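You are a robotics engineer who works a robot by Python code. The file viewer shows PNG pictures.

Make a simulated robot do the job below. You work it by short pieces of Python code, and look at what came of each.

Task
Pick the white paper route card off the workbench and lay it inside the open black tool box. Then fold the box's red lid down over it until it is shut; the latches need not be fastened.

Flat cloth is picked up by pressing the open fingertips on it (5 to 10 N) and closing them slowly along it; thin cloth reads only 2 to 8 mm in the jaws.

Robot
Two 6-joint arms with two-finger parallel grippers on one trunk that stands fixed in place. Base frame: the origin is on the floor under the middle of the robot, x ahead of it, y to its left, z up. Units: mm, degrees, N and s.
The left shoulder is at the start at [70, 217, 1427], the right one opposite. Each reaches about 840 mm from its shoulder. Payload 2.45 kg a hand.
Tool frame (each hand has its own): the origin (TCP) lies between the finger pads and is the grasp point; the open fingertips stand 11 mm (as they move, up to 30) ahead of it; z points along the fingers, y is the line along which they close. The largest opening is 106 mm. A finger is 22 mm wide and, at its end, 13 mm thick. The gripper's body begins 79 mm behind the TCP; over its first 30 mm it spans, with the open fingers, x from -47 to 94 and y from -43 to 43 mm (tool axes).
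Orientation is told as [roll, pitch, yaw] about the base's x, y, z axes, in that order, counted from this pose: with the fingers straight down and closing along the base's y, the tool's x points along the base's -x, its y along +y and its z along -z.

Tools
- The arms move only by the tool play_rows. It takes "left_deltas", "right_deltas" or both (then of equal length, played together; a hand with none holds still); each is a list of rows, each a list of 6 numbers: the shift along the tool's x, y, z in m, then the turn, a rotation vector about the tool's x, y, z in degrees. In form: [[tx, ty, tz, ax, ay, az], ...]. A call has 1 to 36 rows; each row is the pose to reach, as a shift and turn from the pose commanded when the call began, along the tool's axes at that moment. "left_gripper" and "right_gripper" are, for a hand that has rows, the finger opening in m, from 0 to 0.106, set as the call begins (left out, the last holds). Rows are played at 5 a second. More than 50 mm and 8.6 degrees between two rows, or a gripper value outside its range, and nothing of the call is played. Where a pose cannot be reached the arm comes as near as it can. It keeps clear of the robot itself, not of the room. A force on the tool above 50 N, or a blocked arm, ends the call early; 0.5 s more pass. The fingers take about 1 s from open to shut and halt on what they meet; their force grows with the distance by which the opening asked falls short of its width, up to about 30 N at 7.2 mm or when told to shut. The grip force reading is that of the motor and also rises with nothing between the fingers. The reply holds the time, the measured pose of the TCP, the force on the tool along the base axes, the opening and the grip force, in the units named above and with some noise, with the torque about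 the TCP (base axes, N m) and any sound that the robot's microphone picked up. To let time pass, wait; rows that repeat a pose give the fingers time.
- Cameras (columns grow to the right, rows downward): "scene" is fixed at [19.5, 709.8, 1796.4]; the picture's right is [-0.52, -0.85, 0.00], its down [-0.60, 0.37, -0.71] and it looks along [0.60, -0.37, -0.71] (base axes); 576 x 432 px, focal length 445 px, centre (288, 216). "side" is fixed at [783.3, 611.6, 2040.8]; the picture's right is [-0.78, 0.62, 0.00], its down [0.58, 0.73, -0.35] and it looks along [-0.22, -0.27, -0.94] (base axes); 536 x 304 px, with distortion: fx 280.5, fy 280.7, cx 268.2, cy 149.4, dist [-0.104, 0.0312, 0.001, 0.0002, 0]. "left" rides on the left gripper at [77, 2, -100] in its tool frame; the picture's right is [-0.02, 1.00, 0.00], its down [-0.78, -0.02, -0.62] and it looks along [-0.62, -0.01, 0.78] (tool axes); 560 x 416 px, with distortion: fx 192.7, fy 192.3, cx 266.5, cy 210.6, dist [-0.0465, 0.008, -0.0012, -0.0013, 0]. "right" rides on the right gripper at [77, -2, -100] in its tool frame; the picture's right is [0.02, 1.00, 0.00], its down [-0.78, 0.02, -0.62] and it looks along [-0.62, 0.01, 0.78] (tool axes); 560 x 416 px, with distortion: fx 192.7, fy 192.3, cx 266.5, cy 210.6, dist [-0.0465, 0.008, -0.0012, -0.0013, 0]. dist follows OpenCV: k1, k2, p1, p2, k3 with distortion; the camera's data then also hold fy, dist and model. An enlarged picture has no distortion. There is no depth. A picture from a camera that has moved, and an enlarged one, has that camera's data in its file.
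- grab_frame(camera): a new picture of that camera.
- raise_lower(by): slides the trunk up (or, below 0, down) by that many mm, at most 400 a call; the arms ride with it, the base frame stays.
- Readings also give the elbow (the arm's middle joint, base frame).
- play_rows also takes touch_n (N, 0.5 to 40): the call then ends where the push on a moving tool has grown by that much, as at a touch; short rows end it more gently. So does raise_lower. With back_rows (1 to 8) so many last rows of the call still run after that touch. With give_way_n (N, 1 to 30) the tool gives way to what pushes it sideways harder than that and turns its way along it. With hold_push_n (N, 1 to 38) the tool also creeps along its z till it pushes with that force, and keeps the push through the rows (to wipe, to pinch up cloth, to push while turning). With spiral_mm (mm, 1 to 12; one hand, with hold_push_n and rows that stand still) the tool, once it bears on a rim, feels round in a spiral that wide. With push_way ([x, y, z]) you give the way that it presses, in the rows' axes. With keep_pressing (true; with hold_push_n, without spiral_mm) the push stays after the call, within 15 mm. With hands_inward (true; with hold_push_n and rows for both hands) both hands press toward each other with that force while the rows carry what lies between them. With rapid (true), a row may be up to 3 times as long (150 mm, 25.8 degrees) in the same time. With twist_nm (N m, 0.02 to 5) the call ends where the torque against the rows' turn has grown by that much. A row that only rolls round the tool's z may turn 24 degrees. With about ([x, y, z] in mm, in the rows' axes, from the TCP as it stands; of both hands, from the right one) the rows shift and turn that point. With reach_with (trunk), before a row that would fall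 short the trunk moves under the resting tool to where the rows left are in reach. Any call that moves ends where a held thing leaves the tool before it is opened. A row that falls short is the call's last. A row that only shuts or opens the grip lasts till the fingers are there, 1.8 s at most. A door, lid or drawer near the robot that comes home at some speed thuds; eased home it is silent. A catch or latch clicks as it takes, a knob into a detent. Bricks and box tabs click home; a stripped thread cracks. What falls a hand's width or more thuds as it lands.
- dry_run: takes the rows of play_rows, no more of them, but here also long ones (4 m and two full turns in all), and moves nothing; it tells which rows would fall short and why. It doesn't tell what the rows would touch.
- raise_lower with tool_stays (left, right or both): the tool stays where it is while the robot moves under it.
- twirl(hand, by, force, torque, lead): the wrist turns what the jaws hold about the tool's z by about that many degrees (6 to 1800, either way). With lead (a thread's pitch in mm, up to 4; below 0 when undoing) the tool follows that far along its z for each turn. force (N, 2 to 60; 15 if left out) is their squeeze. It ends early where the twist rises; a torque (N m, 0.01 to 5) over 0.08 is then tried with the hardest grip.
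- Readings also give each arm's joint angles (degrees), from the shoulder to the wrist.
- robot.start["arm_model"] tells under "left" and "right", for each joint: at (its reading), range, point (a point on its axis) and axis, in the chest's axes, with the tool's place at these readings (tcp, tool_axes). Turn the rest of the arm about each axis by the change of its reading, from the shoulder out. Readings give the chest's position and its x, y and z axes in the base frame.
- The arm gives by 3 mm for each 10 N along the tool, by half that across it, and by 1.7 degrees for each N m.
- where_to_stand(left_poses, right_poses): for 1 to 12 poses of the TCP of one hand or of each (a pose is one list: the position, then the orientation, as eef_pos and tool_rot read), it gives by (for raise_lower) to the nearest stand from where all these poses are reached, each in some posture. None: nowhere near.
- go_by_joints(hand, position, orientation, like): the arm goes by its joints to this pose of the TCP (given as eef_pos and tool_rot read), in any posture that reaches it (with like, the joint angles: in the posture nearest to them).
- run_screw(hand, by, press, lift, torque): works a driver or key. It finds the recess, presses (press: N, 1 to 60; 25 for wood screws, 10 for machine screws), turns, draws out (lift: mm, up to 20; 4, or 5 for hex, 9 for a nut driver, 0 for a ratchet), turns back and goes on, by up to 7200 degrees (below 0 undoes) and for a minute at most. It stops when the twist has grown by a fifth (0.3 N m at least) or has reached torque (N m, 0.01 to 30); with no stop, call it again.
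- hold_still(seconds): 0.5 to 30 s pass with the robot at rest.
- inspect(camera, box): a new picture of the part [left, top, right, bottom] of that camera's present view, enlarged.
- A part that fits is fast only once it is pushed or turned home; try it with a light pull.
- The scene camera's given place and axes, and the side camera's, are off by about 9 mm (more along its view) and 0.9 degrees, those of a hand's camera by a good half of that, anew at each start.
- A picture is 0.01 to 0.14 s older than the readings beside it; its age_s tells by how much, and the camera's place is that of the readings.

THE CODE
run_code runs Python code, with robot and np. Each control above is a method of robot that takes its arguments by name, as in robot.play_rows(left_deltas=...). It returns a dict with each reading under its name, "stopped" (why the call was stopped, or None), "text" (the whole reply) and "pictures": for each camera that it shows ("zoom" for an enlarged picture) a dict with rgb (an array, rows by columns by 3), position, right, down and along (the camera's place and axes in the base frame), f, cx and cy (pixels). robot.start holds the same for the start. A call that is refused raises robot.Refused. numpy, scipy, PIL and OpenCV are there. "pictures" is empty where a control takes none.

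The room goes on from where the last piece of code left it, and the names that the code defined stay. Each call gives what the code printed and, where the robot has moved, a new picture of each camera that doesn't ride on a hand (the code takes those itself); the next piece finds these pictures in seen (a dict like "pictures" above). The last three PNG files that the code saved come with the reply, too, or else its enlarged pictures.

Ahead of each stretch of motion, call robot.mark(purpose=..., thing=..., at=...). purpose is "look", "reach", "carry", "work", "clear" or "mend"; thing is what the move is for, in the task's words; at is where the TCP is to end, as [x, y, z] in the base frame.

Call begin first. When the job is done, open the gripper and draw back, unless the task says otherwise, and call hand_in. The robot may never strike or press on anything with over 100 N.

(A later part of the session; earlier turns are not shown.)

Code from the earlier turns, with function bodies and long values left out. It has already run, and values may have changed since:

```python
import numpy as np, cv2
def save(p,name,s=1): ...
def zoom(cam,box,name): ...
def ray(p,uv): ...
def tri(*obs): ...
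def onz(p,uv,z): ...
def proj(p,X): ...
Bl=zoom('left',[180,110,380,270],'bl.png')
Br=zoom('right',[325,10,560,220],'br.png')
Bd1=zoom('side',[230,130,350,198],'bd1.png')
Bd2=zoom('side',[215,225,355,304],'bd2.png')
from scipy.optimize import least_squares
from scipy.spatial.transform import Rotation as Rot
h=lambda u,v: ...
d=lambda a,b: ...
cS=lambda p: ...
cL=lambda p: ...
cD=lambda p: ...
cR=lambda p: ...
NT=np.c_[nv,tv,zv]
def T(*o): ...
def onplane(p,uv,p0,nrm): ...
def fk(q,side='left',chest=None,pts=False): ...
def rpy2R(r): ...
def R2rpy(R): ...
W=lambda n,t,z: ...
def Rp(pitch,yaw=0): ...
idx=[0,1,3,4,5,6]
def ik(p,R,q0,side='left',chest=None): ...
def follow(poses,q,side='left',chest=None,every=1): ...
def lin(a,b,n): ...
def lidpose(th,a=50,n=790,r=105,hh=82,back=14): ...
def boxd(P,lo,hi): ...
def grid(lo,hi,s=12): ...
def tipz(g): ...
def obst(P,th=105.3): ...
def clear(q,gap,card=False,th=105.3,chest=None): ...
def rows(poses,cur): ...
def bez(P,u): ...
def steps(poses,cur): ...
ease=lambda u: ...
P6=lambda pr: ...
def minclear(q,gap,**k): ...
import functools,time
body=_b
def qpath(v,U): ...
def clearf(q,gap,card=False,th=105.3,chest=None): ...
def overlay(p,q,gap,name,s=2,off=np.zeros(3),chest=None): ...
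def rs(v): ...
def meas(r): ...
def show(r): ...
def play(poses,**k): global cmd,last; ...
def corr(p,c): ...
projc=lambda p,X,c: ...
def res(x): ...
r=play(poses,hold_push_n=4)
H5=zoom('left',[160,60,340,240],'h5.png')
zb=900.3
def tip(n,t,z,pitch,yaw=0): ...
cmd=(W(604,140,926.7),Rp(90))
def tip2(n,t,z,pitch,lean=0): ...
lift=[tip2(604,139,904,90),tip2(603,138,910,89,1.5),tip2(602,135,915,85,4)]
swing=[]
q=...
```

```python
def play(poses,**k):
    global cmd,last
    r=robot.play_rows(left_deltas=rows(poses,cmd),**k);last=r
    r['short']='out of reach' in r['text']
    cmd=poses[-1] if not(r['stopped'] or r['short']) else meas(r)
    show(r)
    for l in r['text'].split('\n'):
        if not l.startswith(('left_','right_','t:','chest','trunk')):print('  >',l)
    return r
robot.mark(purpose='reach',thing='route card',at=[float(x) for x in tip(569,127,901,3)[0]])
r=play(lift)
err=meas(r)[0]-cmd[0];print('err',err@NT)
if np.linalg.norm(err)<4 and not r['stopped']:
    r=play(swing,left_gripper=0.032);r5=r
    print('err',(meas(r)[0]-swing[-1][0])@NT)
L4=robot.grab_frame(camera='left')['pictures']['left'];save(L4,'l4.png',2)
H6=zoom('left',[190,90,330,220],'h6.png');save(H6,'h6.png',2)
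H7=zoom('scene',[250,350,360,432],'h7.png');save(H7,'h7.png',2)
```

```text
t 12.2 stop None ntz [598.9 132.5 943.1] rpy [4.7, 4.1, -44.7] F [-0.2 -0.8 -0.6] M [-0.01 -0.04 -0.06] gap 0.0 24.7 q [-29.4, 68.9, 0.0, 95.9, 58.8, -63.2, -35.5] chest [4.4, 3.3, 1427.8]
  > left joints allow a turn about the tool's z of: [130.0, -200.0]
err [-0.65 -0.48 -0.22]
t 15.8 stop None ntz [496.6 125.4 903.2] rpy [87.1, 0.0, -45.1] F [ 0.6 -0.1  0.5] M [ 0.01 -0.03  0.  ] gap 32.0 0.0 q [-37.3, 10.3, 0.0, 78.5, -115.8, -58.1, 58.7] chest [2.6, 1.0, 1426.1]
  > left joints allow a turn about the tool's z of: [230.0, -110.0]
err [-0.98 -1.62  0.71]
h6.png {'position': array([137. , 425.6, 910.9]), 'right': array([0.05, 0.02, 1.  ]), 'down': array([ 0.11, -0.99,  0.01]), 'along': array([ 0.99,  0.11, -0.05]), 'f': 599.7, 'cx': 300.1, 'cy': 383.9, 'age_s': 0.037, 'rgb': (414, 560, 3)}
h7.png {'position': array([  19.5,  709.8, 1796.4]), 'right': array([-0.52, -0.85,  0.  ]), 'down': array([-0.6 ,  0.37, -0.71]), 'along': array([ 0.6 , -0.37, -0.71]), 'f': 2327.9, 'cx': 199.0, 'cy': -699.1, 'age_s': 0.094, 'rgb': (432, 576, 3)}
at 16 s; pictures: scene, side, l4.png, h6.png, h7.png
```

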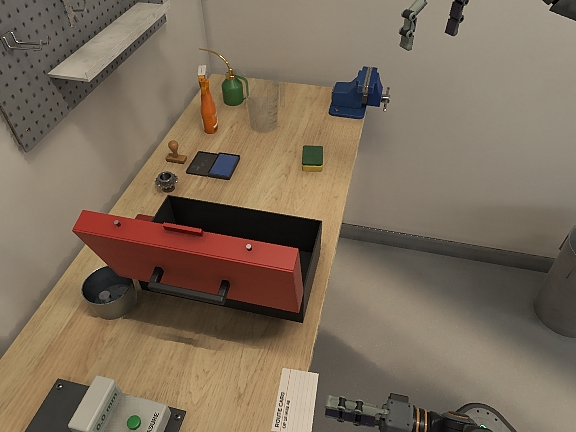

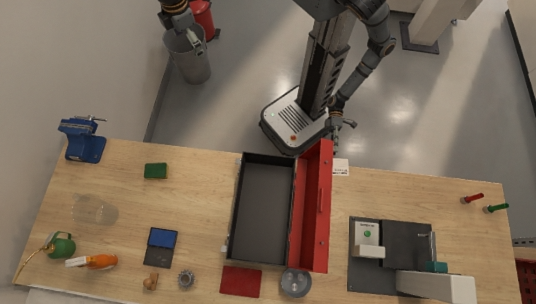

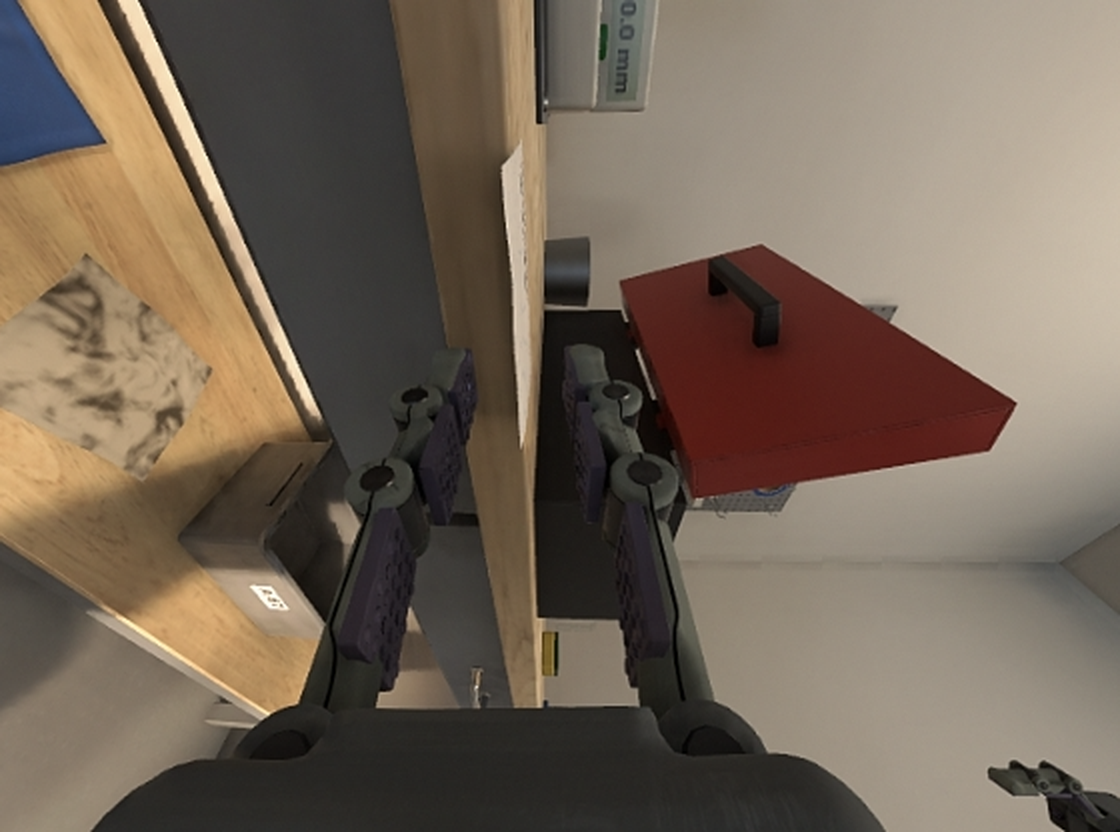

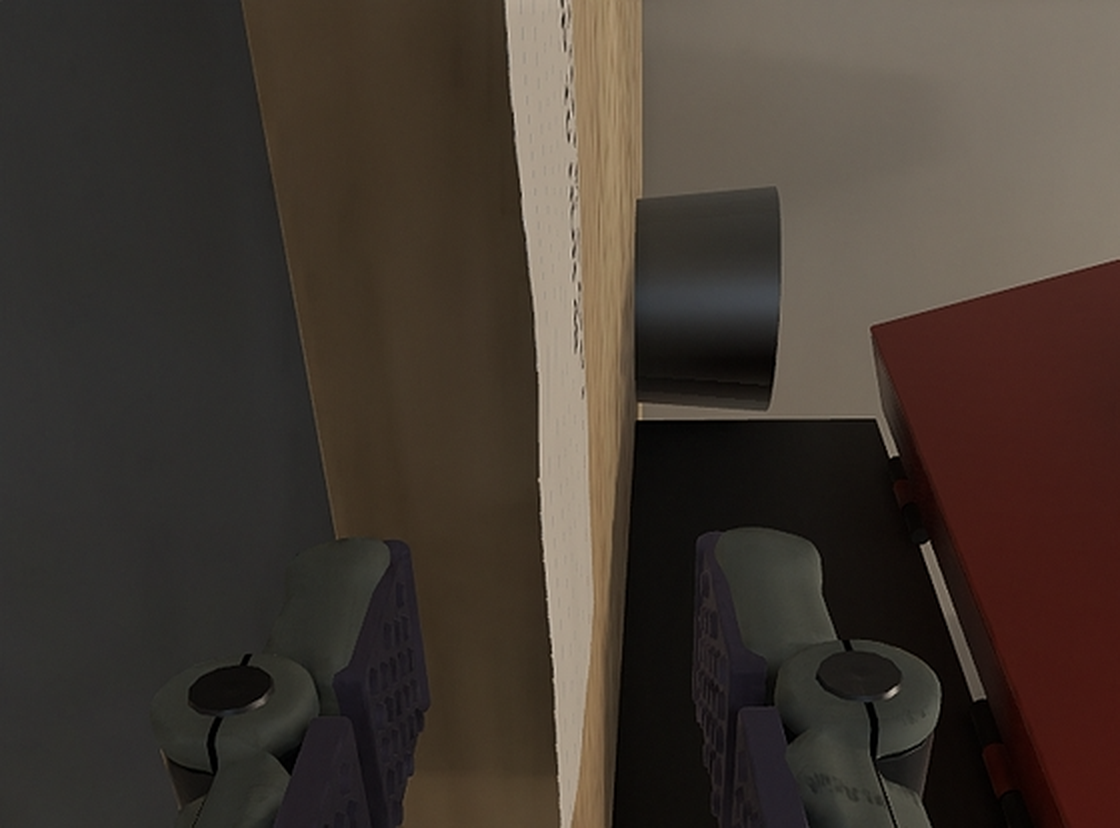

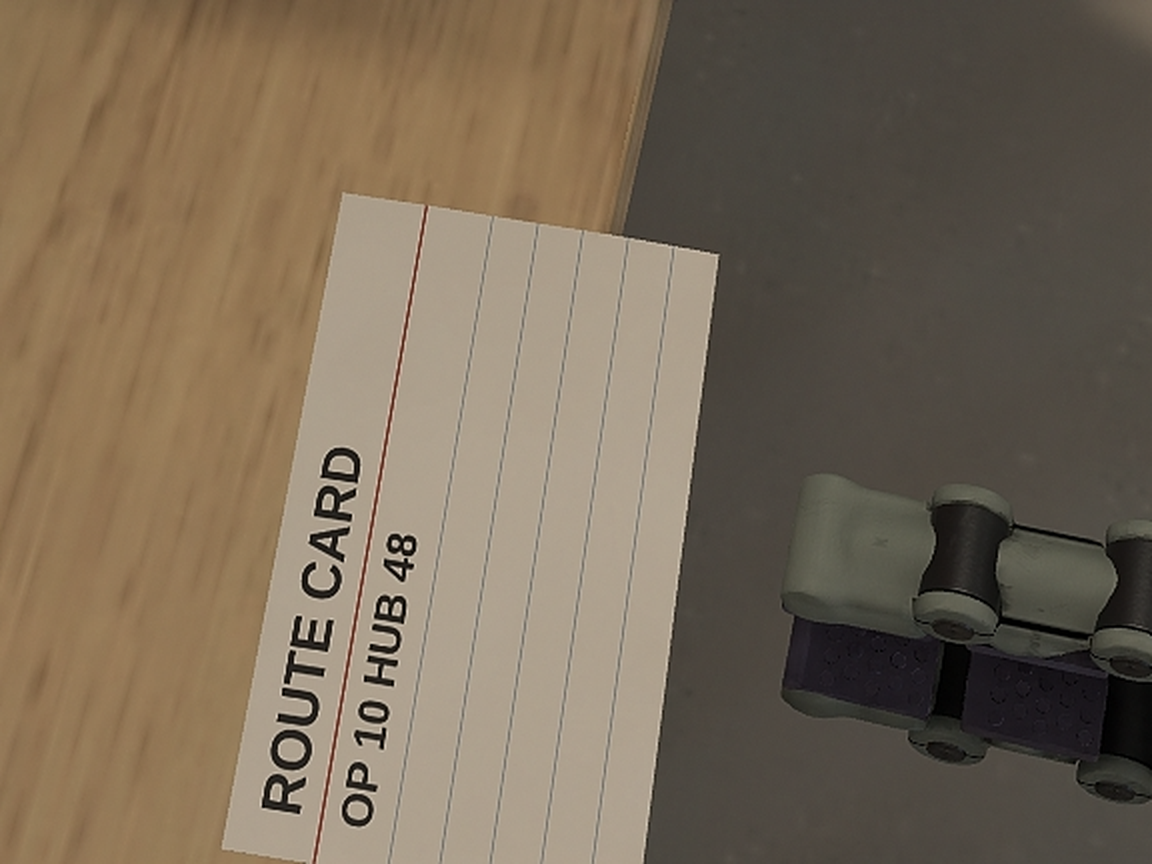

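```python
for uv in[(342,192),(719,254),(221,849),(626,236),(672,0),(660,0)]:print(onz(cS(H7),h(*uv),zb)@NT)
ex=np.array([1.,0,0])
for uv,n in[((504,0),547),((538,380),549),((548,620),551),((560,827),553)]:print('card edge',onplane(cL(H6),h(*uv),ex*n,ex))
print('bench lower edge',onplane(cL(H6),h(335,535),ex*574,ex))
print('upper tip',T((cL(H6),h(750,527)),(cS(H7),h(783,604))),'lower tip',T((cL(H6),h(350,538)),(cS(H7),h(783,700))))
```

```text
[629.72  68.02 900.3 ]
[554.    62.89 900.3 ]
[620.28 194.36 900.3 ]
[572.67  63.62 900.3 ]
[573.8   11.65 900.3 ]
[576.2   12.22 900.3 ]
card edge [547.   186.15 899.93]
card edge [549.   146.91 900.92]
card edge [551.   111.93 900.16]
card edge [553.    71.66 899.87]
bench lower edge [574.   113.34 864.89]
upper tip (array([528.9, 137.4, 926. ]), [0.0, 0.0]) lower tip (array([526.5, 137.3, 881.2]), [0.1, 0.1])
at 16 s; pictures: none, as the robot has not moved
```

```python
r=play([tip(526+43*u,127+u,901-.5*u,3-u) for u in ease(np.linspace(0,1,6))[1:]])
if not r['stopped'] and np.linalg.norm(r['left_ft_force'])<3:
    r=play([cmd]*2,left_gripper=0.0)
r6=r
H8=zoom('left',[170,60,350,240],'h8.png');save(H8,'h8.png',2)
H9=zoom('scene',[250,350,360,432],'h9.png');save(H9,'h9.png',2)
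```

```text
t 17.7 stop None ntz [541.2 127.1 901.9] rpy [88.0, -0.1, -45.1] F [-0.2 -0.2  0.5] M [-0.02 -0.01  0.02] gap 32.0 0.1 q [-32.2, 14.2, 0.0, 74.4, -113.0, -56.7, 59.2] chest [2.8, 1.2, 1426.1]
  > left joints allow a turn about the tool's z of: [230.0, -110.0]
t 18.9 stop None ntz [541.5 126.9 901.7] rpy [87.9, -0.1, -45.1] F [ 0.7 -0.6 -1.2] M [ 0.01 -0.01 -0.04] gap 1.5 30.0 q [-32.1, 14.2, 0.0, 74.4, -112.9, -56.6, 59.1] chest [2.8, 1.2, 1426.1]
  > left joints allow a turn about the tool's z of: [230.0, -110.0]
h8.png {'position': array([168.5, 455.2, 908.3]), 'right': array([0.04, 0.01, 1.  ]), 'down': array([ 0.11, -0.99,  0.01]), 'along': array([ 0.99,  0.11, -0.04]), 'f': 429.3, 'cx': 294.4, 'cy': 347.1, 'age_s': 0.028, 'rgb': (414, 560, 3)}
h9.png {'position': array([  19.5,  709.8, 1796.4]), 'right': array([-0.52, -0.85,  0.  ]), 'down': array([-0.6 ,  0.37, -0.71]), 'along': array([ 0.6 , -0.37, -0.71]), 'f': 2327.9, 'cx': 199.0, 'cy': -699.1, 'age_s': 0.051, 'rgb': (432, 576, 3)}
at 19 s; pictures: scene, side, h8.png, h9.png
```

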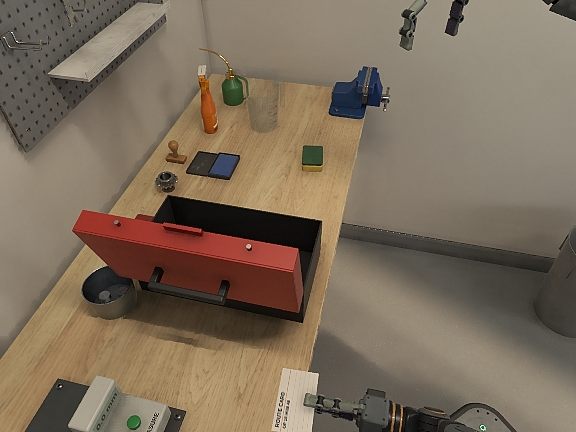

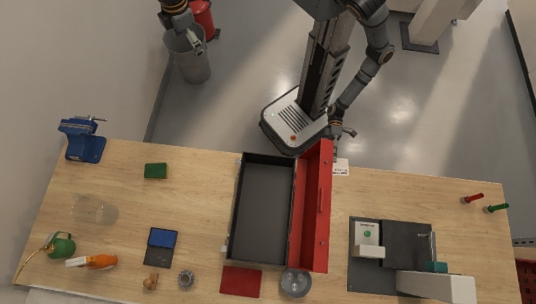

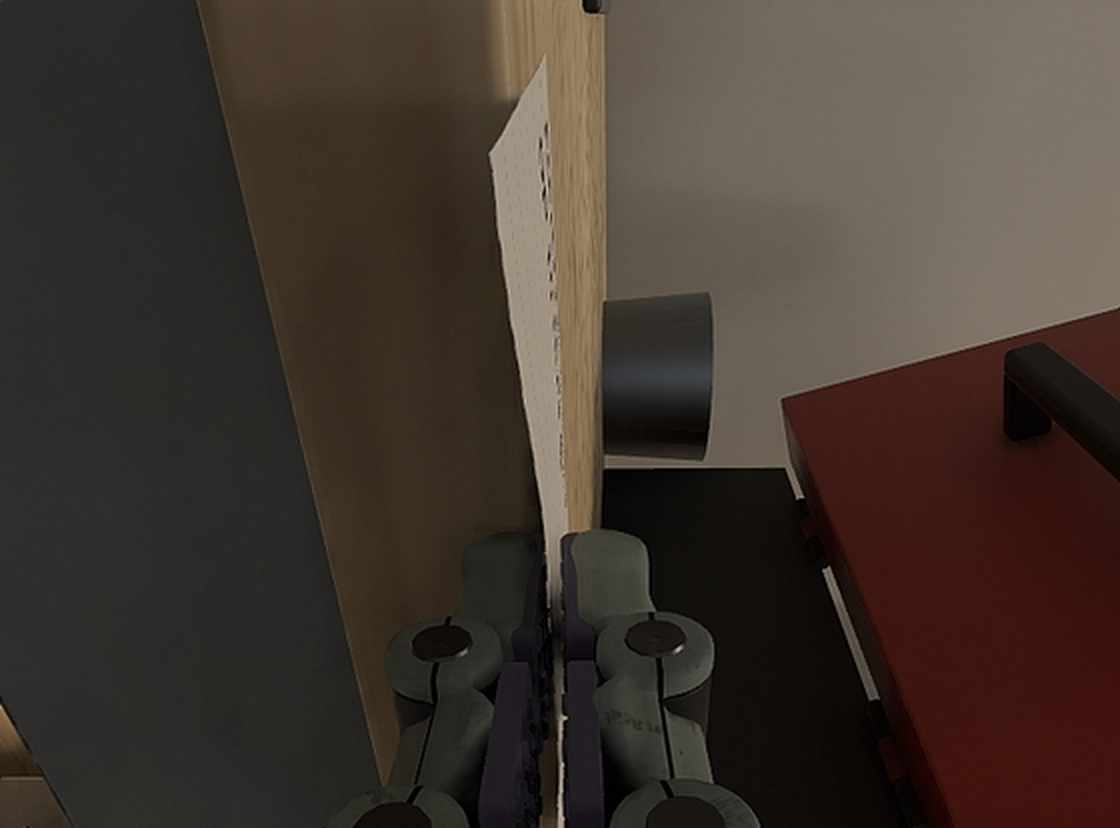

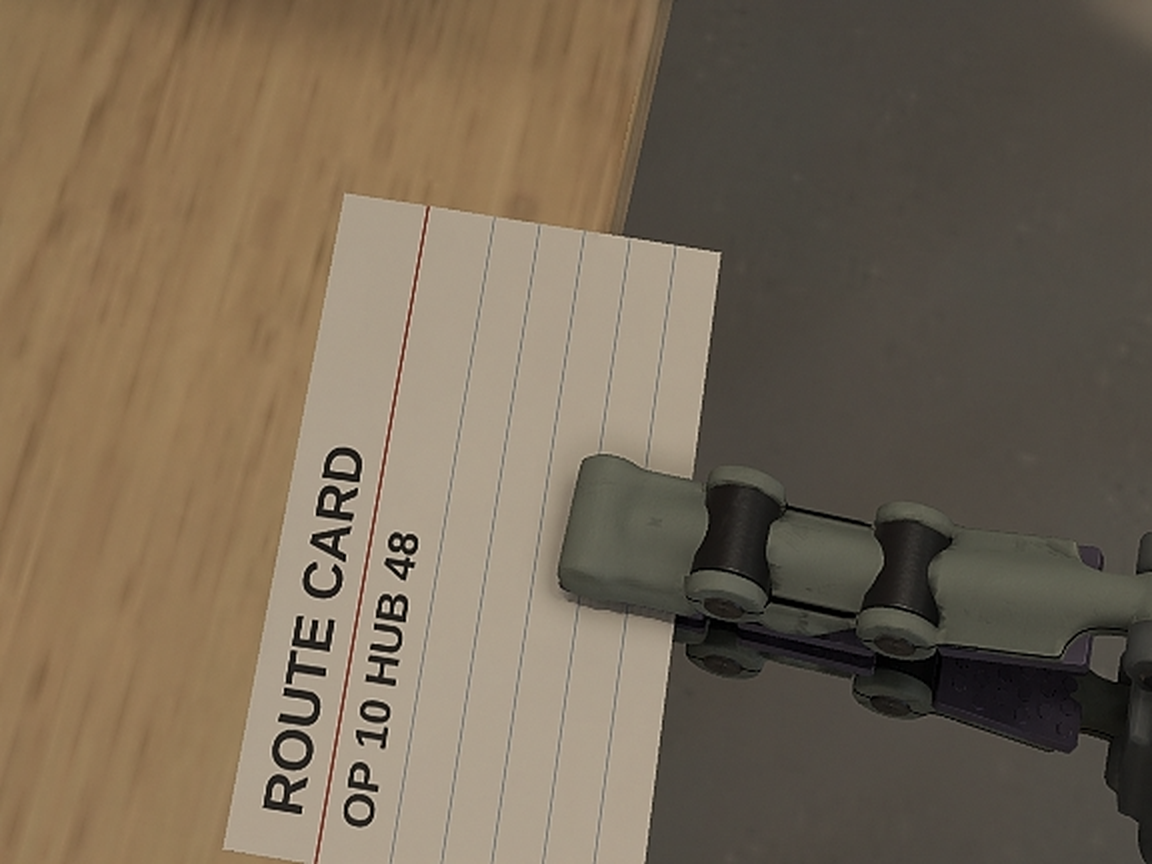

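```python
print('floor',T((cL(Bl),h(216,357)),(cD(Bd1),h(140,290))),T((cL(Bl),h(587,622)),(cD(Bd2),h(135,248))),T((cR(Br),h(628,580)),(cD(Bd2),h(503,293))))
print('hinge',T((cR(Br),h(697,283)),(cD(Bd1),h(575,466))),T((cR(Br),h(756,535)),(cD(Bd2),h(566,93))))
hin=np.array([0,-42.5,1025.5])
def obst(P,th=105.3):
    t=np.radians(th);er=np.array([0,-np.cos(t),np.sin(t)]);en=np.array([0,np.sin(t),np.cos(t)])
    Q=np.c_[P[:,0],(P-hin)@er,(P-hin)@en]
    walls=np.min([boxd(P,[611,-252,900],[615,-45,1025]),boxd(P,[1004,-252,900],[1008,-45,1025]),boxd(P,[611,-252,900],[1008,-248,1025]),boxd(P,[611,-49,900],[1008,-45,1025])],0)
    return dict(lid=boxd(Q,[611,2,0],[1008,220,46]),hdl=boxd(Q,[735,93,46],[885,116,88]),box=walls,bench=boxd(P,[573,-1000,850],[1200,900,900]),gauge=np.min([boxd(P,[795,200,897],[1080,560,1003]),boxd(P,[845,385,897],[1080,480,1350])],0))
qa=np.array(r['left_joint angles'])
v0=np.array([569,128,900.5,2,0]);v1=np.array([795,-158,958,43,-6])
def cpath(x,U):
    c=x.reshape(3,5);return [tip(*bez([v0,v0+[-25,0,55,0,0],c[0],c[1],c[2],v1+[-25,0,45,0,0],v1],u)) for u in U]
x0=np.array([[450,110,1000,15,-10],[470,-200,1130,30,-35],[650,-200,1140,40,-20]],float).ravel()
U=np.linspace(0,1,25)
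def ikf(p,R,q):
    q=np.array(q,float)
    for it in range(12):
        pp,RR=fk(q);e=np.r_[p-pp,3*np.degrees(Rot.from_matrix(R@RR.T).as_rotvec())]
        if np.linalg.norm(e)<1e-4:break
        J=np.zeros((6,6))
        for k,i in enumerate(idx):
            d=q.copy();d[i]+=.01;p2,R2=fk(d);J[:,k]=np.r_[p2-pp,3*np.degrees(Rot.from_matrix(R2@RR.T).as_rotvec())]/.01
        q[idx]+=np.clip(np.linalg.solve(J.T@J+1e-3*np.eye(6),J.T@e),-15,15)
    return q
def rc(x):
    F=cpath(x,U);r=[]
    for a,b in zip(F,F[1:]):r+=list((b[0]-a[0])/10)+list(np.degrees(Rot.from_matrix(a[1].T@b[1]).as_rotvec())/2.5)
    for p,R in F[2:-3]:
        o=obst((body(0,True)@R.T+p)@NT);w=(p-217*R[:,2])
        r+=[max(0,36-o['lid'].min())/1.5,max(0,30-o['box'].min())/1.5,max(0,215-w[1])/3]
    return np.array(r)
s=least_squares(rc,x0,max_nfev=40);print(s.x.reshape(3,5))
carry=cpath(s.x,ease(np.linspace(0,1,25))[1:])
print(steps(carry,cmd),robot.dry_run(left_deltas=rows(carry,cmd))['text'])
q=qa
for p,R in carry:
    q,e=ik(p,R,q);print((p@NT).round(0),q.round(0),round(e,1),fk(q,pts=True)[2][3].round(0),clear(q,0,True))
```

```text
floor (array([ 627.8, -241.8,  927.9]), [6.0, 6.0]) (array([1004.1, -247.8,  903.4]), [0.0, 0.0]) (array([1003.7,  -58.4,  906.1]), [2.5, 2.5])
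hinge (array([ 709.9,  -42.5, 1026.1]), [0.6, 0.6]) (array([ 909.9,  -42. , 1027.4]), [0.3, 0.3])
[[ 512.96 -208.32 1188.96   52.97   43.51]
 [ 378.52  -61.87  824.53   40.21 -167.1 ]
 [ 621.43 -176.71 1425.79   66.87  107.29]]
(np.float64(37.843738227214246), np.float64(7.27750328587797)) every row is in reach
[538. 126. 908.] [ -33.   14.    0.   76. -112.  -56.   57.] 0.0 [ -63.  290. 1169.] {'lid': (125, 226), 'hdl': (217, 346), 'box': (107, 232), 'bench': (4, 139), 'gauge': (171, 367)}
[534. 120. 920.] [ -35.   14.    0.   82. -108.  -55.   53.] 0.0 [ -72.  289. 1173.] {'lid': (113, 220), 'hdl': (210, 343), 'box': (101, 230), 'bench': (10, 144), 'gauge': (176, 372)}
[529. 107. 936.] [ -38.   13.    0.   89. -103.  -53.   45.] 0.0 [ -84.  284. 1179.] {'lid': (96, 213), 'hdl': (202, 337), 'box': (90, 226), 'bench': (25, 153), 'gauge': (184, 380)}
[522.  87. 955.] [-40.  12.   0.  98. -97. -51.  35.] 0.0 [ -95.  276. 1184.] {'lid': (75, 205), 'hdl': (195, 331), 'box': (70, 220), 'bench': (42, 166), 'gauge': (195, 390)}
[515.  61. 977.] [-42.   9.   0. 107. -88. -48.  23.] 0.0 [-104.  264. 1188.] {'lid': (57, 202), 'hdl': (190, 328), 'box': (45, 216), 'bench': (58, 185), 'gauge': (210, 403)}
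[506.  32. 999.] [-43.   6.   0. 116. -78. -45.   8.] 0.0 [-111.  247. 1190.] {'lid': (47, 202), 'hdl': (188, 328), 'box': (26, 214), 'bench': (73, 208), 'gauge': (231, 417)}
[ 498.    3. 1020.] [-44.   2.   0. 123. -65. -42. -10.] 0.0 [-113.  230. 1190.] {'lid': (44, 204), 'hdl': (186, 329), 'box': (37, 216), 'bench': (86, 231), 'gauge': (255, 432)}
[ 491.  -25. 1038.] [-43.  -0.   0. 130. -50. -42. -30.] 0.0 [-110.  216. 1188.] {'lid': (43, 203), 'hdl': (189, 328), 'box': (46, 221), 'bench': (97, 251), 'gauge': (280, 443)}
[ 487.  -51. 1055.] [-40.  -1.   0. 134. -35. -48. -47.] 0.0 [ -98.  210. 1179.] {'lid': (40, 197), 'hdl': (191, 325), 'box': (47, 225), 'bench': (107, 269), 'gauge': (303, 452)}
[ 488.  -73. 1071.] [-35.  -1.   0. 137. -26. -56. -59.] 0.0 [ -76.  210. 1165.] {'lid': (39, 188), 'hdl': (193, 319), 'box': (41, 227), 'bench': (117, 282), 'gauge': (322, 458)}
[ 495.  -91. 1087.] [-28.  -1.   0. 138. -21. -67. -65.] 0.0 [ -42.  210. 1149.] {'lid': (35, 177), 'hdl': (191, 311), 'box': (34, 228), 'bench': (129, 294), 'gauge': (334, 463)}
[ 510. -107. 1103.] [-19.  -2.   0. 136. -20. -77. -67.] 0.0 [   2.  208. 1135.] {'lid': (35, 166), 'hdl': (184, 304), 'box': (29, 227), 'bench': (142, 304), 'gauge': (338, 467)}
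[ 531. -120. 1118.] [ -9.  -2.   0. 132. -22. -86. -65.] 0.0 [  51.  207. 1128.] {'lid': (36, 156), 'hdl': (172, 295), 'box': (30, 224), 'bench': (154, 311), 'gauge': (336, 470)}
[ 559. -132. 1130.] [  0.  -1.   0. 126. -24. -92. -61.] 0.0 [ 100.  212. 1129.] {'lid': (41, 147), 'hdl': (156, 285), 'box': (39, 218), 'bench': (164, 314), 'gauge': (330, 471)}
[ 592. -142. 1135.] [  8.   1.   0. 118. -26. -95. -55.] 0.0 [ 142.  223. 1136.] {'lid': (45, 141), 'hdl': (140, 272), 'box': (52, 207), 'bench': (169, 311), 'gauge': (321, 467)}
[ 627. -149. 1132.] [ 15.   3.   0. 108. -26. -95. -49.] 0.0 [ 175.  234. 1147.] {'lid': (47, 136), 'hdl': (127, 256), 'box': (51, 189), 'bench': (166, 302), 'gauge': (311, 458)}
[ 661. -155. 1120.] [ 20.   5.   0.  99. -26. -92. -44.] 0.0 [ 197.  245. 1157.] {'lid': (47, 131), 'hdl': (123, 237), 'box': (45, 166), 'bench': (154, 285), 'gauge': (301, 444)}
[ 692. -159. 1099.] [ 22.   8.   0.  90. -25. -86. -41.] 0.0 [ 209.  256. 1165.] {'lid': (44, 121), 'hdl': (125, 215), 'box': (36, 138), 'bench': (134, 262), 'gauge': (293, 423)}
[ 719. -160. 1072.] [ 23.   9.   0.  83. -24. -78. -40.] 0.0 [ 214.  266. 1169.] {'lid': (39, 102), 'hdl': (114, 192), 'box': (29, 107), 'bench': (109, 232), 'gauge': (290, 399)}
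[ 740. -160. 1043.] [ 24.  11.   0.  76. -22. -69. -41.] 0.0 [ 214.  275. 1171.] {'lid': (26, 84), 'hdl': (90, 170), 'box': (25, 76), 'bench': (82, 201), 'gauge': (292, 374)}
[ 755. -158. 1017.] [ 24.  13.   0.  71. -20. -61. -42.] 0.0 [ 213.  282. 1172.] {'lid': (12, 65), 'hdl': (76, 151), 'box': (25, 50), 'bench': (57, 172), 'gauge': (275, 352)}
[ 765. -157.  997.] [ 24.  14.   0.  66. -19. -54. -44.] 0.0 [ 214.  287. 1174.] {'lid': (1, 51), 'hdl': (73, 138), 'box': (13, 31), 'bench': (37, 150), 'gauge': (260, 335)}
[ 771. -156.  984.] [ 24.  14.   0.  62. -18. -50. -45.] 0.0 [ 216.  290. 1176.] {'lid': (-3, 42), 'hdl': (71, 131), 'box': (0, 21), 'bench': (25, 136), 'gauge': (253, 325)}
[ 774. -156.  977.] [ 25.  14.   0.  60. -18. -48. -45.] 0.0 [ 219.  290. 1178.] {'lid': (-5, 38), 'hdl': (71, 129), 'box': (0, 17), 'bench': (18, 129), 'gauge': (250, 321)}
at 19 s; pictures: scene, side
```

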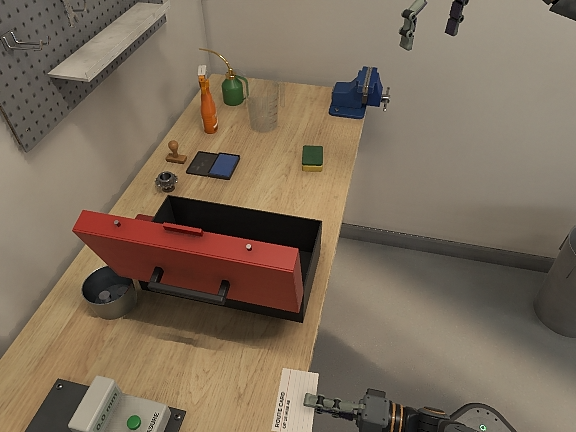

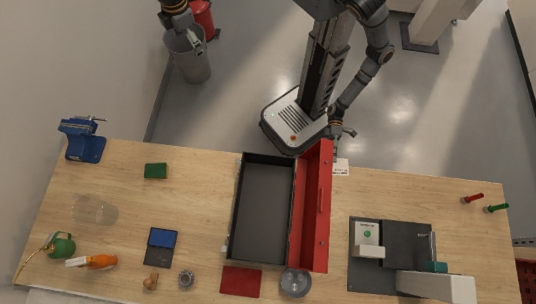

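```python
A3=zoom('side',[305,95,385,155],'a3.png')
overlay(cD(A3),qa,0,'a3.png',off=meas(r)[0]-fk(qa)[0])
A4=zoom('right',[330,0,560,110],'a4.png')
overlay(cR(A4),qa,0,'a4.png',off=meas(r)[0]-fk(qa)[0])
print((meas(r)[0]-fk(qa)[0])@NT)
```

```text
a3.png {'position': array([ 783.3,  611.6, 2040.8]), 'right': array([-0.78,  0.62,  0.  ]), 'down': array([ 0.58,  0.73, -0.35]), 'along': array([-0.22, -0.27, -0.94]), 'f': 1403.0, 'cx': -122.9, 'cy': 277.9, 'age_s': 0.07, 'rgb': (306, 536, 3)}
a4.png {'position': array([ 527.8,   26.8, 1522. ]), 'right': array([-0.02,  1.  , -0.  ]), 'down': array([0.79, 0.02, 0.62]), 'along': array([ 0.62,  0.01, -0.79]), 'f': 428.4, 'cx': -143.8, 'cy': 524.0, 'age_s': 0.034, 'rgb': (414, 560, 3)}
Traceback (most recent call last):
  File "code31", line 5, in <module>
    overlay(cR(A4),qa,0,'a4.png',off=meas(r)[0]-fk(qa)[0])
    ~~~~~~~^^^^^^^^^^^^^^^^^^^^^^^^^^^^^^^^^^^^^^^^^^^^^^^
  File "code17", line 17, in overlay
    a=a+off;cv2.circle(im,tuple((proj(p,a)*s).astype(int)),int(s*58*p['f']/((a-p['position'])@p['along'])),(255,255,0),1)
            ~~~~~~~~~~^^^^^^^^^^^^^^^^^^^^^^^^^^^^^^^^^^^^^^^^^^^^^^^^^^^^^^^^^^^^^^^^^^^^^^^^^^^^^^^^^^^^^^^^^^^^^^^^^^^
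cv2.error: OpenCV(4.12.0) /io/opencv/modules/imgproc/src/drawing.cpp:1912: error: (-215:Assertion failed) radius >= 0 && thickness <= MAX_THICKNESS && 0 <= shift && shift <= XY_SHIFT in function 'circle'
at 19 s; pictures: a3.png, a4.png
```

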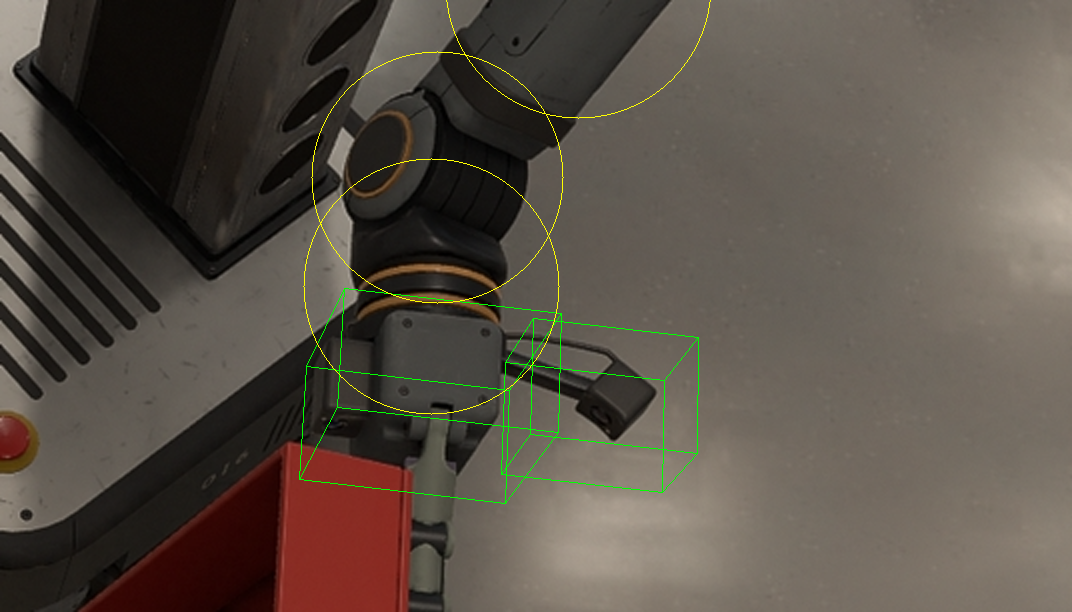

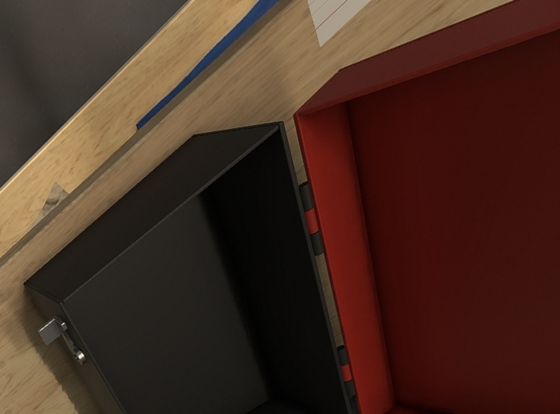

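```python
@functools.lru_cache(None)
def body(gap,card=False):
    tz=tipz(gap);L=[grid([-47,-43,-135],[35,43,-79]),grid([35,-16,-132],[103,16,-95])]
    for s in(1,-1):
        L+=[grid([-11,gap/2,tz-28],[11,gap/2+13,tz],7)*[1,s,1],grid([-13,gap/2,-79],[13,gap/2+24,tz-28])*[1,s,1]]
    if card:L.append(grid([-65,-3,6],[68,1,90]))
    return np.vstack(L)
from scipy.interpolate import CubicSpline
def spline(V,N,w,e=ease):
    V=np.array(V,float);d=np.r_[0,np.cumsum(np.linalg.norm(np.diff(V,axis=0)*w,axis=1))]
    cs=CubicSpline(d/d[-1],V,bc_type='natural');return cs(e(np.linspace(0,1,N+1))[1:])
V=[v0,[562,126,928,3,-1],[535,80,990,10,-9],[508,-25,1050,20,-24],[535,-130,1092,29,-28],[630,-165,1112,38,-14],[715,-168,1085,43,-3]]
carry=[tip(*v) for v in spline(V,19,[1,1,1,3,3])]
V2=[V[-1],[765,-168,1025,45,0],[792,-168,975,45,0],[803,-168,950,45,0]]
down=[tip(*v) for v in spline(V2,9,[1,1,1,3,3])]
print(steps(carry+down,cmd),robot.dry_run(left_deltas=rows(carry+down,cmd))['text'])
q=qa
for p,R in carry+down:
    q,e=ik(p,R,q);print((p@NT).round(0),q.round(0),round(e,1),fk(q,pts=True)[2][3].round(0),clear(q,0,True))
```

```text
(np.float64(41.44740242527096), np.float64(5.716093949939331)) every row is in reach
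[537. 128. 915.] [ -35.   15.    0.   79. -111.  -56.   57.] 0.0 [ -70.  294. 1174.] {'lid': (118, 225), 'hdl': (209, 344), 'box': (107, 234), 'bench': (6, 140), 'gauge': (167, 367)}
[532. 126. 934.] [ -39.   16.    0.   86. -107.  -54.   53.] 0.0 [ -86.  300. 1185.] {'lid': (102, 223), 'hdl': (198, 340), 'box': (103, 238), 'bench': (21, 148), 'gauge': (171, 372)}
[525. 118. 954.] [ -43.   18.    0.   94. -103.  -52.   48.] 0.0 [-103.  307. 1200.] {'lid': (81, 222), 'hdl': (189, 337), 'box': (93, 242), 'bench': (42, 161), 'gauge': (177, 379)}
[517. 103. 975.] [-48.  19.   0. 102. -99. -49.  42.] 0.0 [-118.  314. 1215.] {'lid': (58, 222), 'hdl': (182, 335), 'box': (75, 244), 'bench': (61, 178), 'gauge': (186, 387)}
[507.  83. 996.] [-52.  21.   0. 110. -93. -46.  35.] 0.0 [-130.  322. 1230.] {'lid': (43, 222), 'hdl': (177, 335), 'box': (56, 245), 'bench': (77, 198), 'gauge': (200, 397)}
[ 497.   60. 1016.] [-54.  22.   0. 118. -87. -43.  28.] 0.0 [-137.  329. 1242.] {'lid': (40, 221), 'hdl': (171, 336), 'box': (48, 245), 'bench': (92, 217), 'gauge': (217, 407)}
[ 489.   34. 1034.] [-56.  24.   0. 124. -80. -40.  18.] 0.0 [-140.  336. 1249.] {'lid': (38, 218), 'hdl': (164, 336), 'box': (53, 244), 'bench': (106, 234), 'gauge': (239, 417)}
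[ 484.    4. 1051.] [-55.  24.   0. 129. -69. -37.   6.] 0.0 [-137.  338. 1248.] {'lid': (31, 213), 'hdl': (163, 334), 'box': (50, 241), 'bench': (119, 249), 'gauge': (264, 426)}
[ 484.  -32. 1068.] [-52.  22.   0. 133. -54. -34. -13.] 0.0 [-129.  326. 1232.] {'lid': (21, 205), 'hdl': (163, 329), 'box': (37, 234), 'bench': (131, 261), 'gauge': (293, 434)}
[ 489.  -69. 1084.] [-45.  15.   0. 136. -35. -36. -38.] 0.0 [-112.  295. 1202.] {'lid': (20, 193), 'hdl': (168, 319), 'box': (26, 226), 'bench': (143, 271), 'gauge': (322, 443)}
[ 503. -104. 1099.] [-35.   7.   0. 136. -22. -43. -58.] 0.0 [ -77.  255. 1169.] {'lid': (45, 178), 'hdl': (175, 309), 'box': (30, 219), 'bench': (154, 278), 'gauge': (344, 451)}
[ 526. -130. 1113.] [-25.   2.   0. 134. -19. -54. -67.] 0.0 [ -27.  227. 1144.] {'lid': (61, 163), 'hdl': (173, 297), 'box': (39, 212), 'bench': (164, 283), 'gauge': (353, 455)}
[ 555. -146. 1123.] [-14.   1.   0. 130. -21. -63. -66.] 0.0 [  27.  222. 1131.] {'lid': (68, 148), 'hdl': (164, 283), 'box': (46, 202), 'bench': (171, 286), 'gauge': (350, 456)}
[ 587. -156. 1129.] [ -5.   3.   0. 124. -22. -71. -63.] 0.0 [  75.  230. 1128.] {'lid': (70, 135), 'hdl': (152, 268), 'box': (49, 191), 'bench': (173, 285), 'gauge': (341, 452)}
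[ 618. -161. 1129.] [  2.   5.   0. 117. -22. -75. -59.] 0.0 [ 112.  241. 1131.] {'lid': (60, 125), 'hdl': (142, 252), 'box': (45, 177), 'bench': (170, 281), 'gauge': (330, 445)}
[ 643. -164. 1123.] [  8.   7.   0. 111. -22. -77. -56.] 0.0 [ 139.  251. 1138.] {'lid': (54, 117), 'hdl': (136, 237), 'box': (38, 163), 'bench': (162, 273), 'gauge': (321, 435)}
[ 665. -165. 1116.] [ 12.   8.   0. 105. -21. -77. -53.] 0.0 [ 158.  259. 1144.] {'lid': (50, 113), 'hdl': (132, 224), 'box': (31, 151), 'bench': (154, 266), 'gauge': (314, 426)}
[ 682. -166. 1109.] [ 15.   9.   0. 100. -21. -77. -51.] 0.0 [ 173.  264. 1150.] {'lid': (50, 110), 'hdl': (129, 214), 'box': (24, 141), 'bench': (146, 260), 'gauge': (309, 419)}
[ 694. -167. 1104.] [ 17.  10.   0.  96. -21. -77. -50.] 0.0 [ 183.  267. 1154.] {'lid': (51, 109), 'hdl': (128, 207), 'box': (20, 135), 'bench': (140, 256), 'gauge': (306, 414)}
[ 701. -167. 1097.] [ 18.  10.   0.  94. -21. -76. -49.] 0.0 [ 187.  269. 1156.] {'lid': (50, 107), 'hdl': (128, 202), 'box': (15, 127), 'bench': (133, 250), 'gauge': (304, 408)}
[ 712. -167. 1086.] [ 19.  11.   0.  90. -20. -74. -48.] 0.0 [ 194.  271. 1160.] {'lid': (49, 102), 'hdl': (128, 193), 'box': (13, 115), 'bench': (121, 239), 'gauge': (302, 400)}
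[ 725. -168. 1071.] [ 21.  11.   0.  84. -20. -71. -46.] 0.0 [ 202.  274. 1164.] {'lid': (46, 94), 'hdl': (118, 183), 'box': (14, 100), 'bench': (105, 225), 'gauge': (300, 390)}
[ 740. -168. 1053.] [ 23.  11.   0.  78. -20. -68. -45.] 0.0 [ 212.  276. 1170.] {'lid': (43, 84), 'hdl': (108, 173), 'box': (14, 84), 'bench': (87, 209), 'gauge': (300, 379)}
[ 753. -168. 1033.] [ 25.  12.   0.  72. -21. -64. -43.] 0.0 [ 221.  277. 1175.] {'lid': (38, 76), 'hdl': (99, 163), 'box': (14, 66), 'bench': (66, 189), 'gauge': (299, 367)}
[ 764. -168. 1013.] [ 27.  12.   0.  65. -21. -59. -42.] 0.0 [ 229.  278. 1181.] {'lid': (33, 68), 'hdl': (96, 156), 'box': (14, 49), 'bench': (46, 169), 'gauge': (292, 357)}
[ 772. -168.  994.] [ 29.  12.   0.  58. -22. -55. -40.] 0.0 [ 238.  278. 1187.] {'lid': (28, 62), 'hdl': (97, 151), 'box': (14, 35), 'bench': (28, 150), 'gauge': (284, 348)}
[ 779. -168.  979.] [ 31.  12.   0.  52. -24. -51. -39.] 0.0 [ 247.  278. 1193.] {'lid': (24, 58), 'hdl': (99, 149), 'box': (14, 26), 'bench': (13, 135), 'gauge': (279, 342)}
[ 783. -168.  970.] [ 33.  12.   0.  48. -25. -49. -38.] 0.0 [ 253.  277. 1198.] {'lid': (23, 56), 'hdl': (101, 148), 'box': (14, 21), 'bench': (4, 126), 'gauge': (277, 339)}
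at 19 s; pictures: scene, side
```

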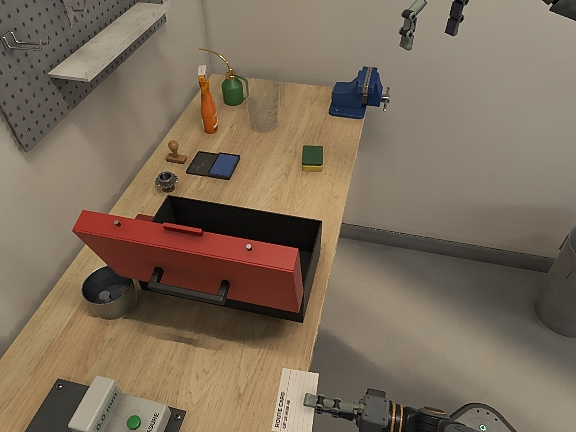

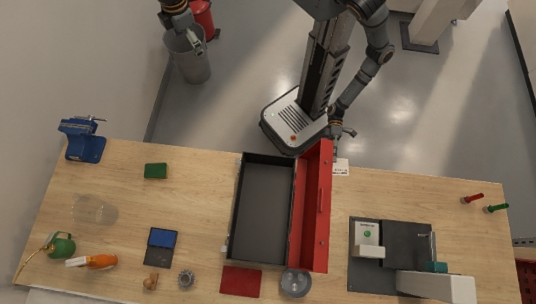

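```python
V=[v0,[561,126,928,3,-1],[528,80,990,10,-8],[495,-28,1050,21,-21],[528,-132,1095,30,-27],[630,-165,1112,38,-14],[715,-168,1085,43,-3]]
carry=[tip(*v) for v in spline(V,20,[1,1,1,3,3])]
dr=robot.dry_run(left_deltas=rows(carry+down,cmd))['text'];print(steps(carry,cmd),dr)
q=qa;mc=[]
for p,R in carry:
    q,e=ik(p,R,q);c=clear(q,0,True);mc.append((c['lid'][0],c['box'][0],int(q[3])))
print(mc)
if dr.startswith('every') and min(m[0] for m in mc)>27:
    robot.mark(purpose='carry',thing='route card',at=[float(x) for x in down[-1][0]])
    r=play(carry);r7=r
L5=robot.grab_frame(camera='left')['pictures']['left'];save(L5,'l5.png',2)
G1=zoom('side',[210,135,330,225],'g1.png');save(G1,'g1.png',2)
G2=zoom('right',[325,10,560,220],'g2.png');save(G2,'g2.png',2)
```

```text
(np.float64(39.473760274060076), np.float64(5.014162687132746)) every row is in reach
[(119, 107, 78), (103, 104, 85), (85, 95, 92), (63, 80, 100), (48, 63, 108), (47, 54, 116), (50, 60, 122), (48, 63, 128), (38, 56, 132), (34, 41, 136), (37, 35, 137), (57, 36, 136), (67, 43, 133), (71, 48, 128), (68, 49, 122), (58, 44, 115), (53, 37, 109), (50, 30, 104), (50, 24, 99), (51, 20, 96)]
t 23.5 stop None ntz [ 696.  -169.1 1107.3] rpy [46.9, 0.0, -48.1] F [-0.7 -0.4  0.6] M [ 0.03 -0.07 -0.03] gap 1.5 30.2 q [16.7, 9.7, 0.0, 97.1, -20.6, -77.6, -50.0] chest [4.9, 1.3, 1427.5]
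  > left joints allow a turn about the tool's z of: [120.0, -220.0]
g1.png {'position': array([ 783.3,  611.6, 2040.8]), 'right': array([-0.78,  0.62,  0.  ]), 'down': array([ 0.58,  0.73, -0.35]), 'along': array([-0.22, -0.27, -0.94]), 'f': 945.3, 'cx': 261.7, 'cy': 48.6, 'age_s': 0.033, 'rgb': (306, 536, 3)}
g2.png {'position': array([ 529.4,   27.3, 1523.6]), 'right': array([-0.02,  1.  , -0.  ]), 'down': array([0.79, 0.02, 0.62]), 'along': array([ 0.62,  0.01, -0.79]), 'f': 354.5, 'cx': -27.2, 'cy': 393.6, 'age_s': 0.03, 'rgb': (414, 560, 3)}
at 24 s; pictures: scene, side, l5.png, g1.png, g2.png
```

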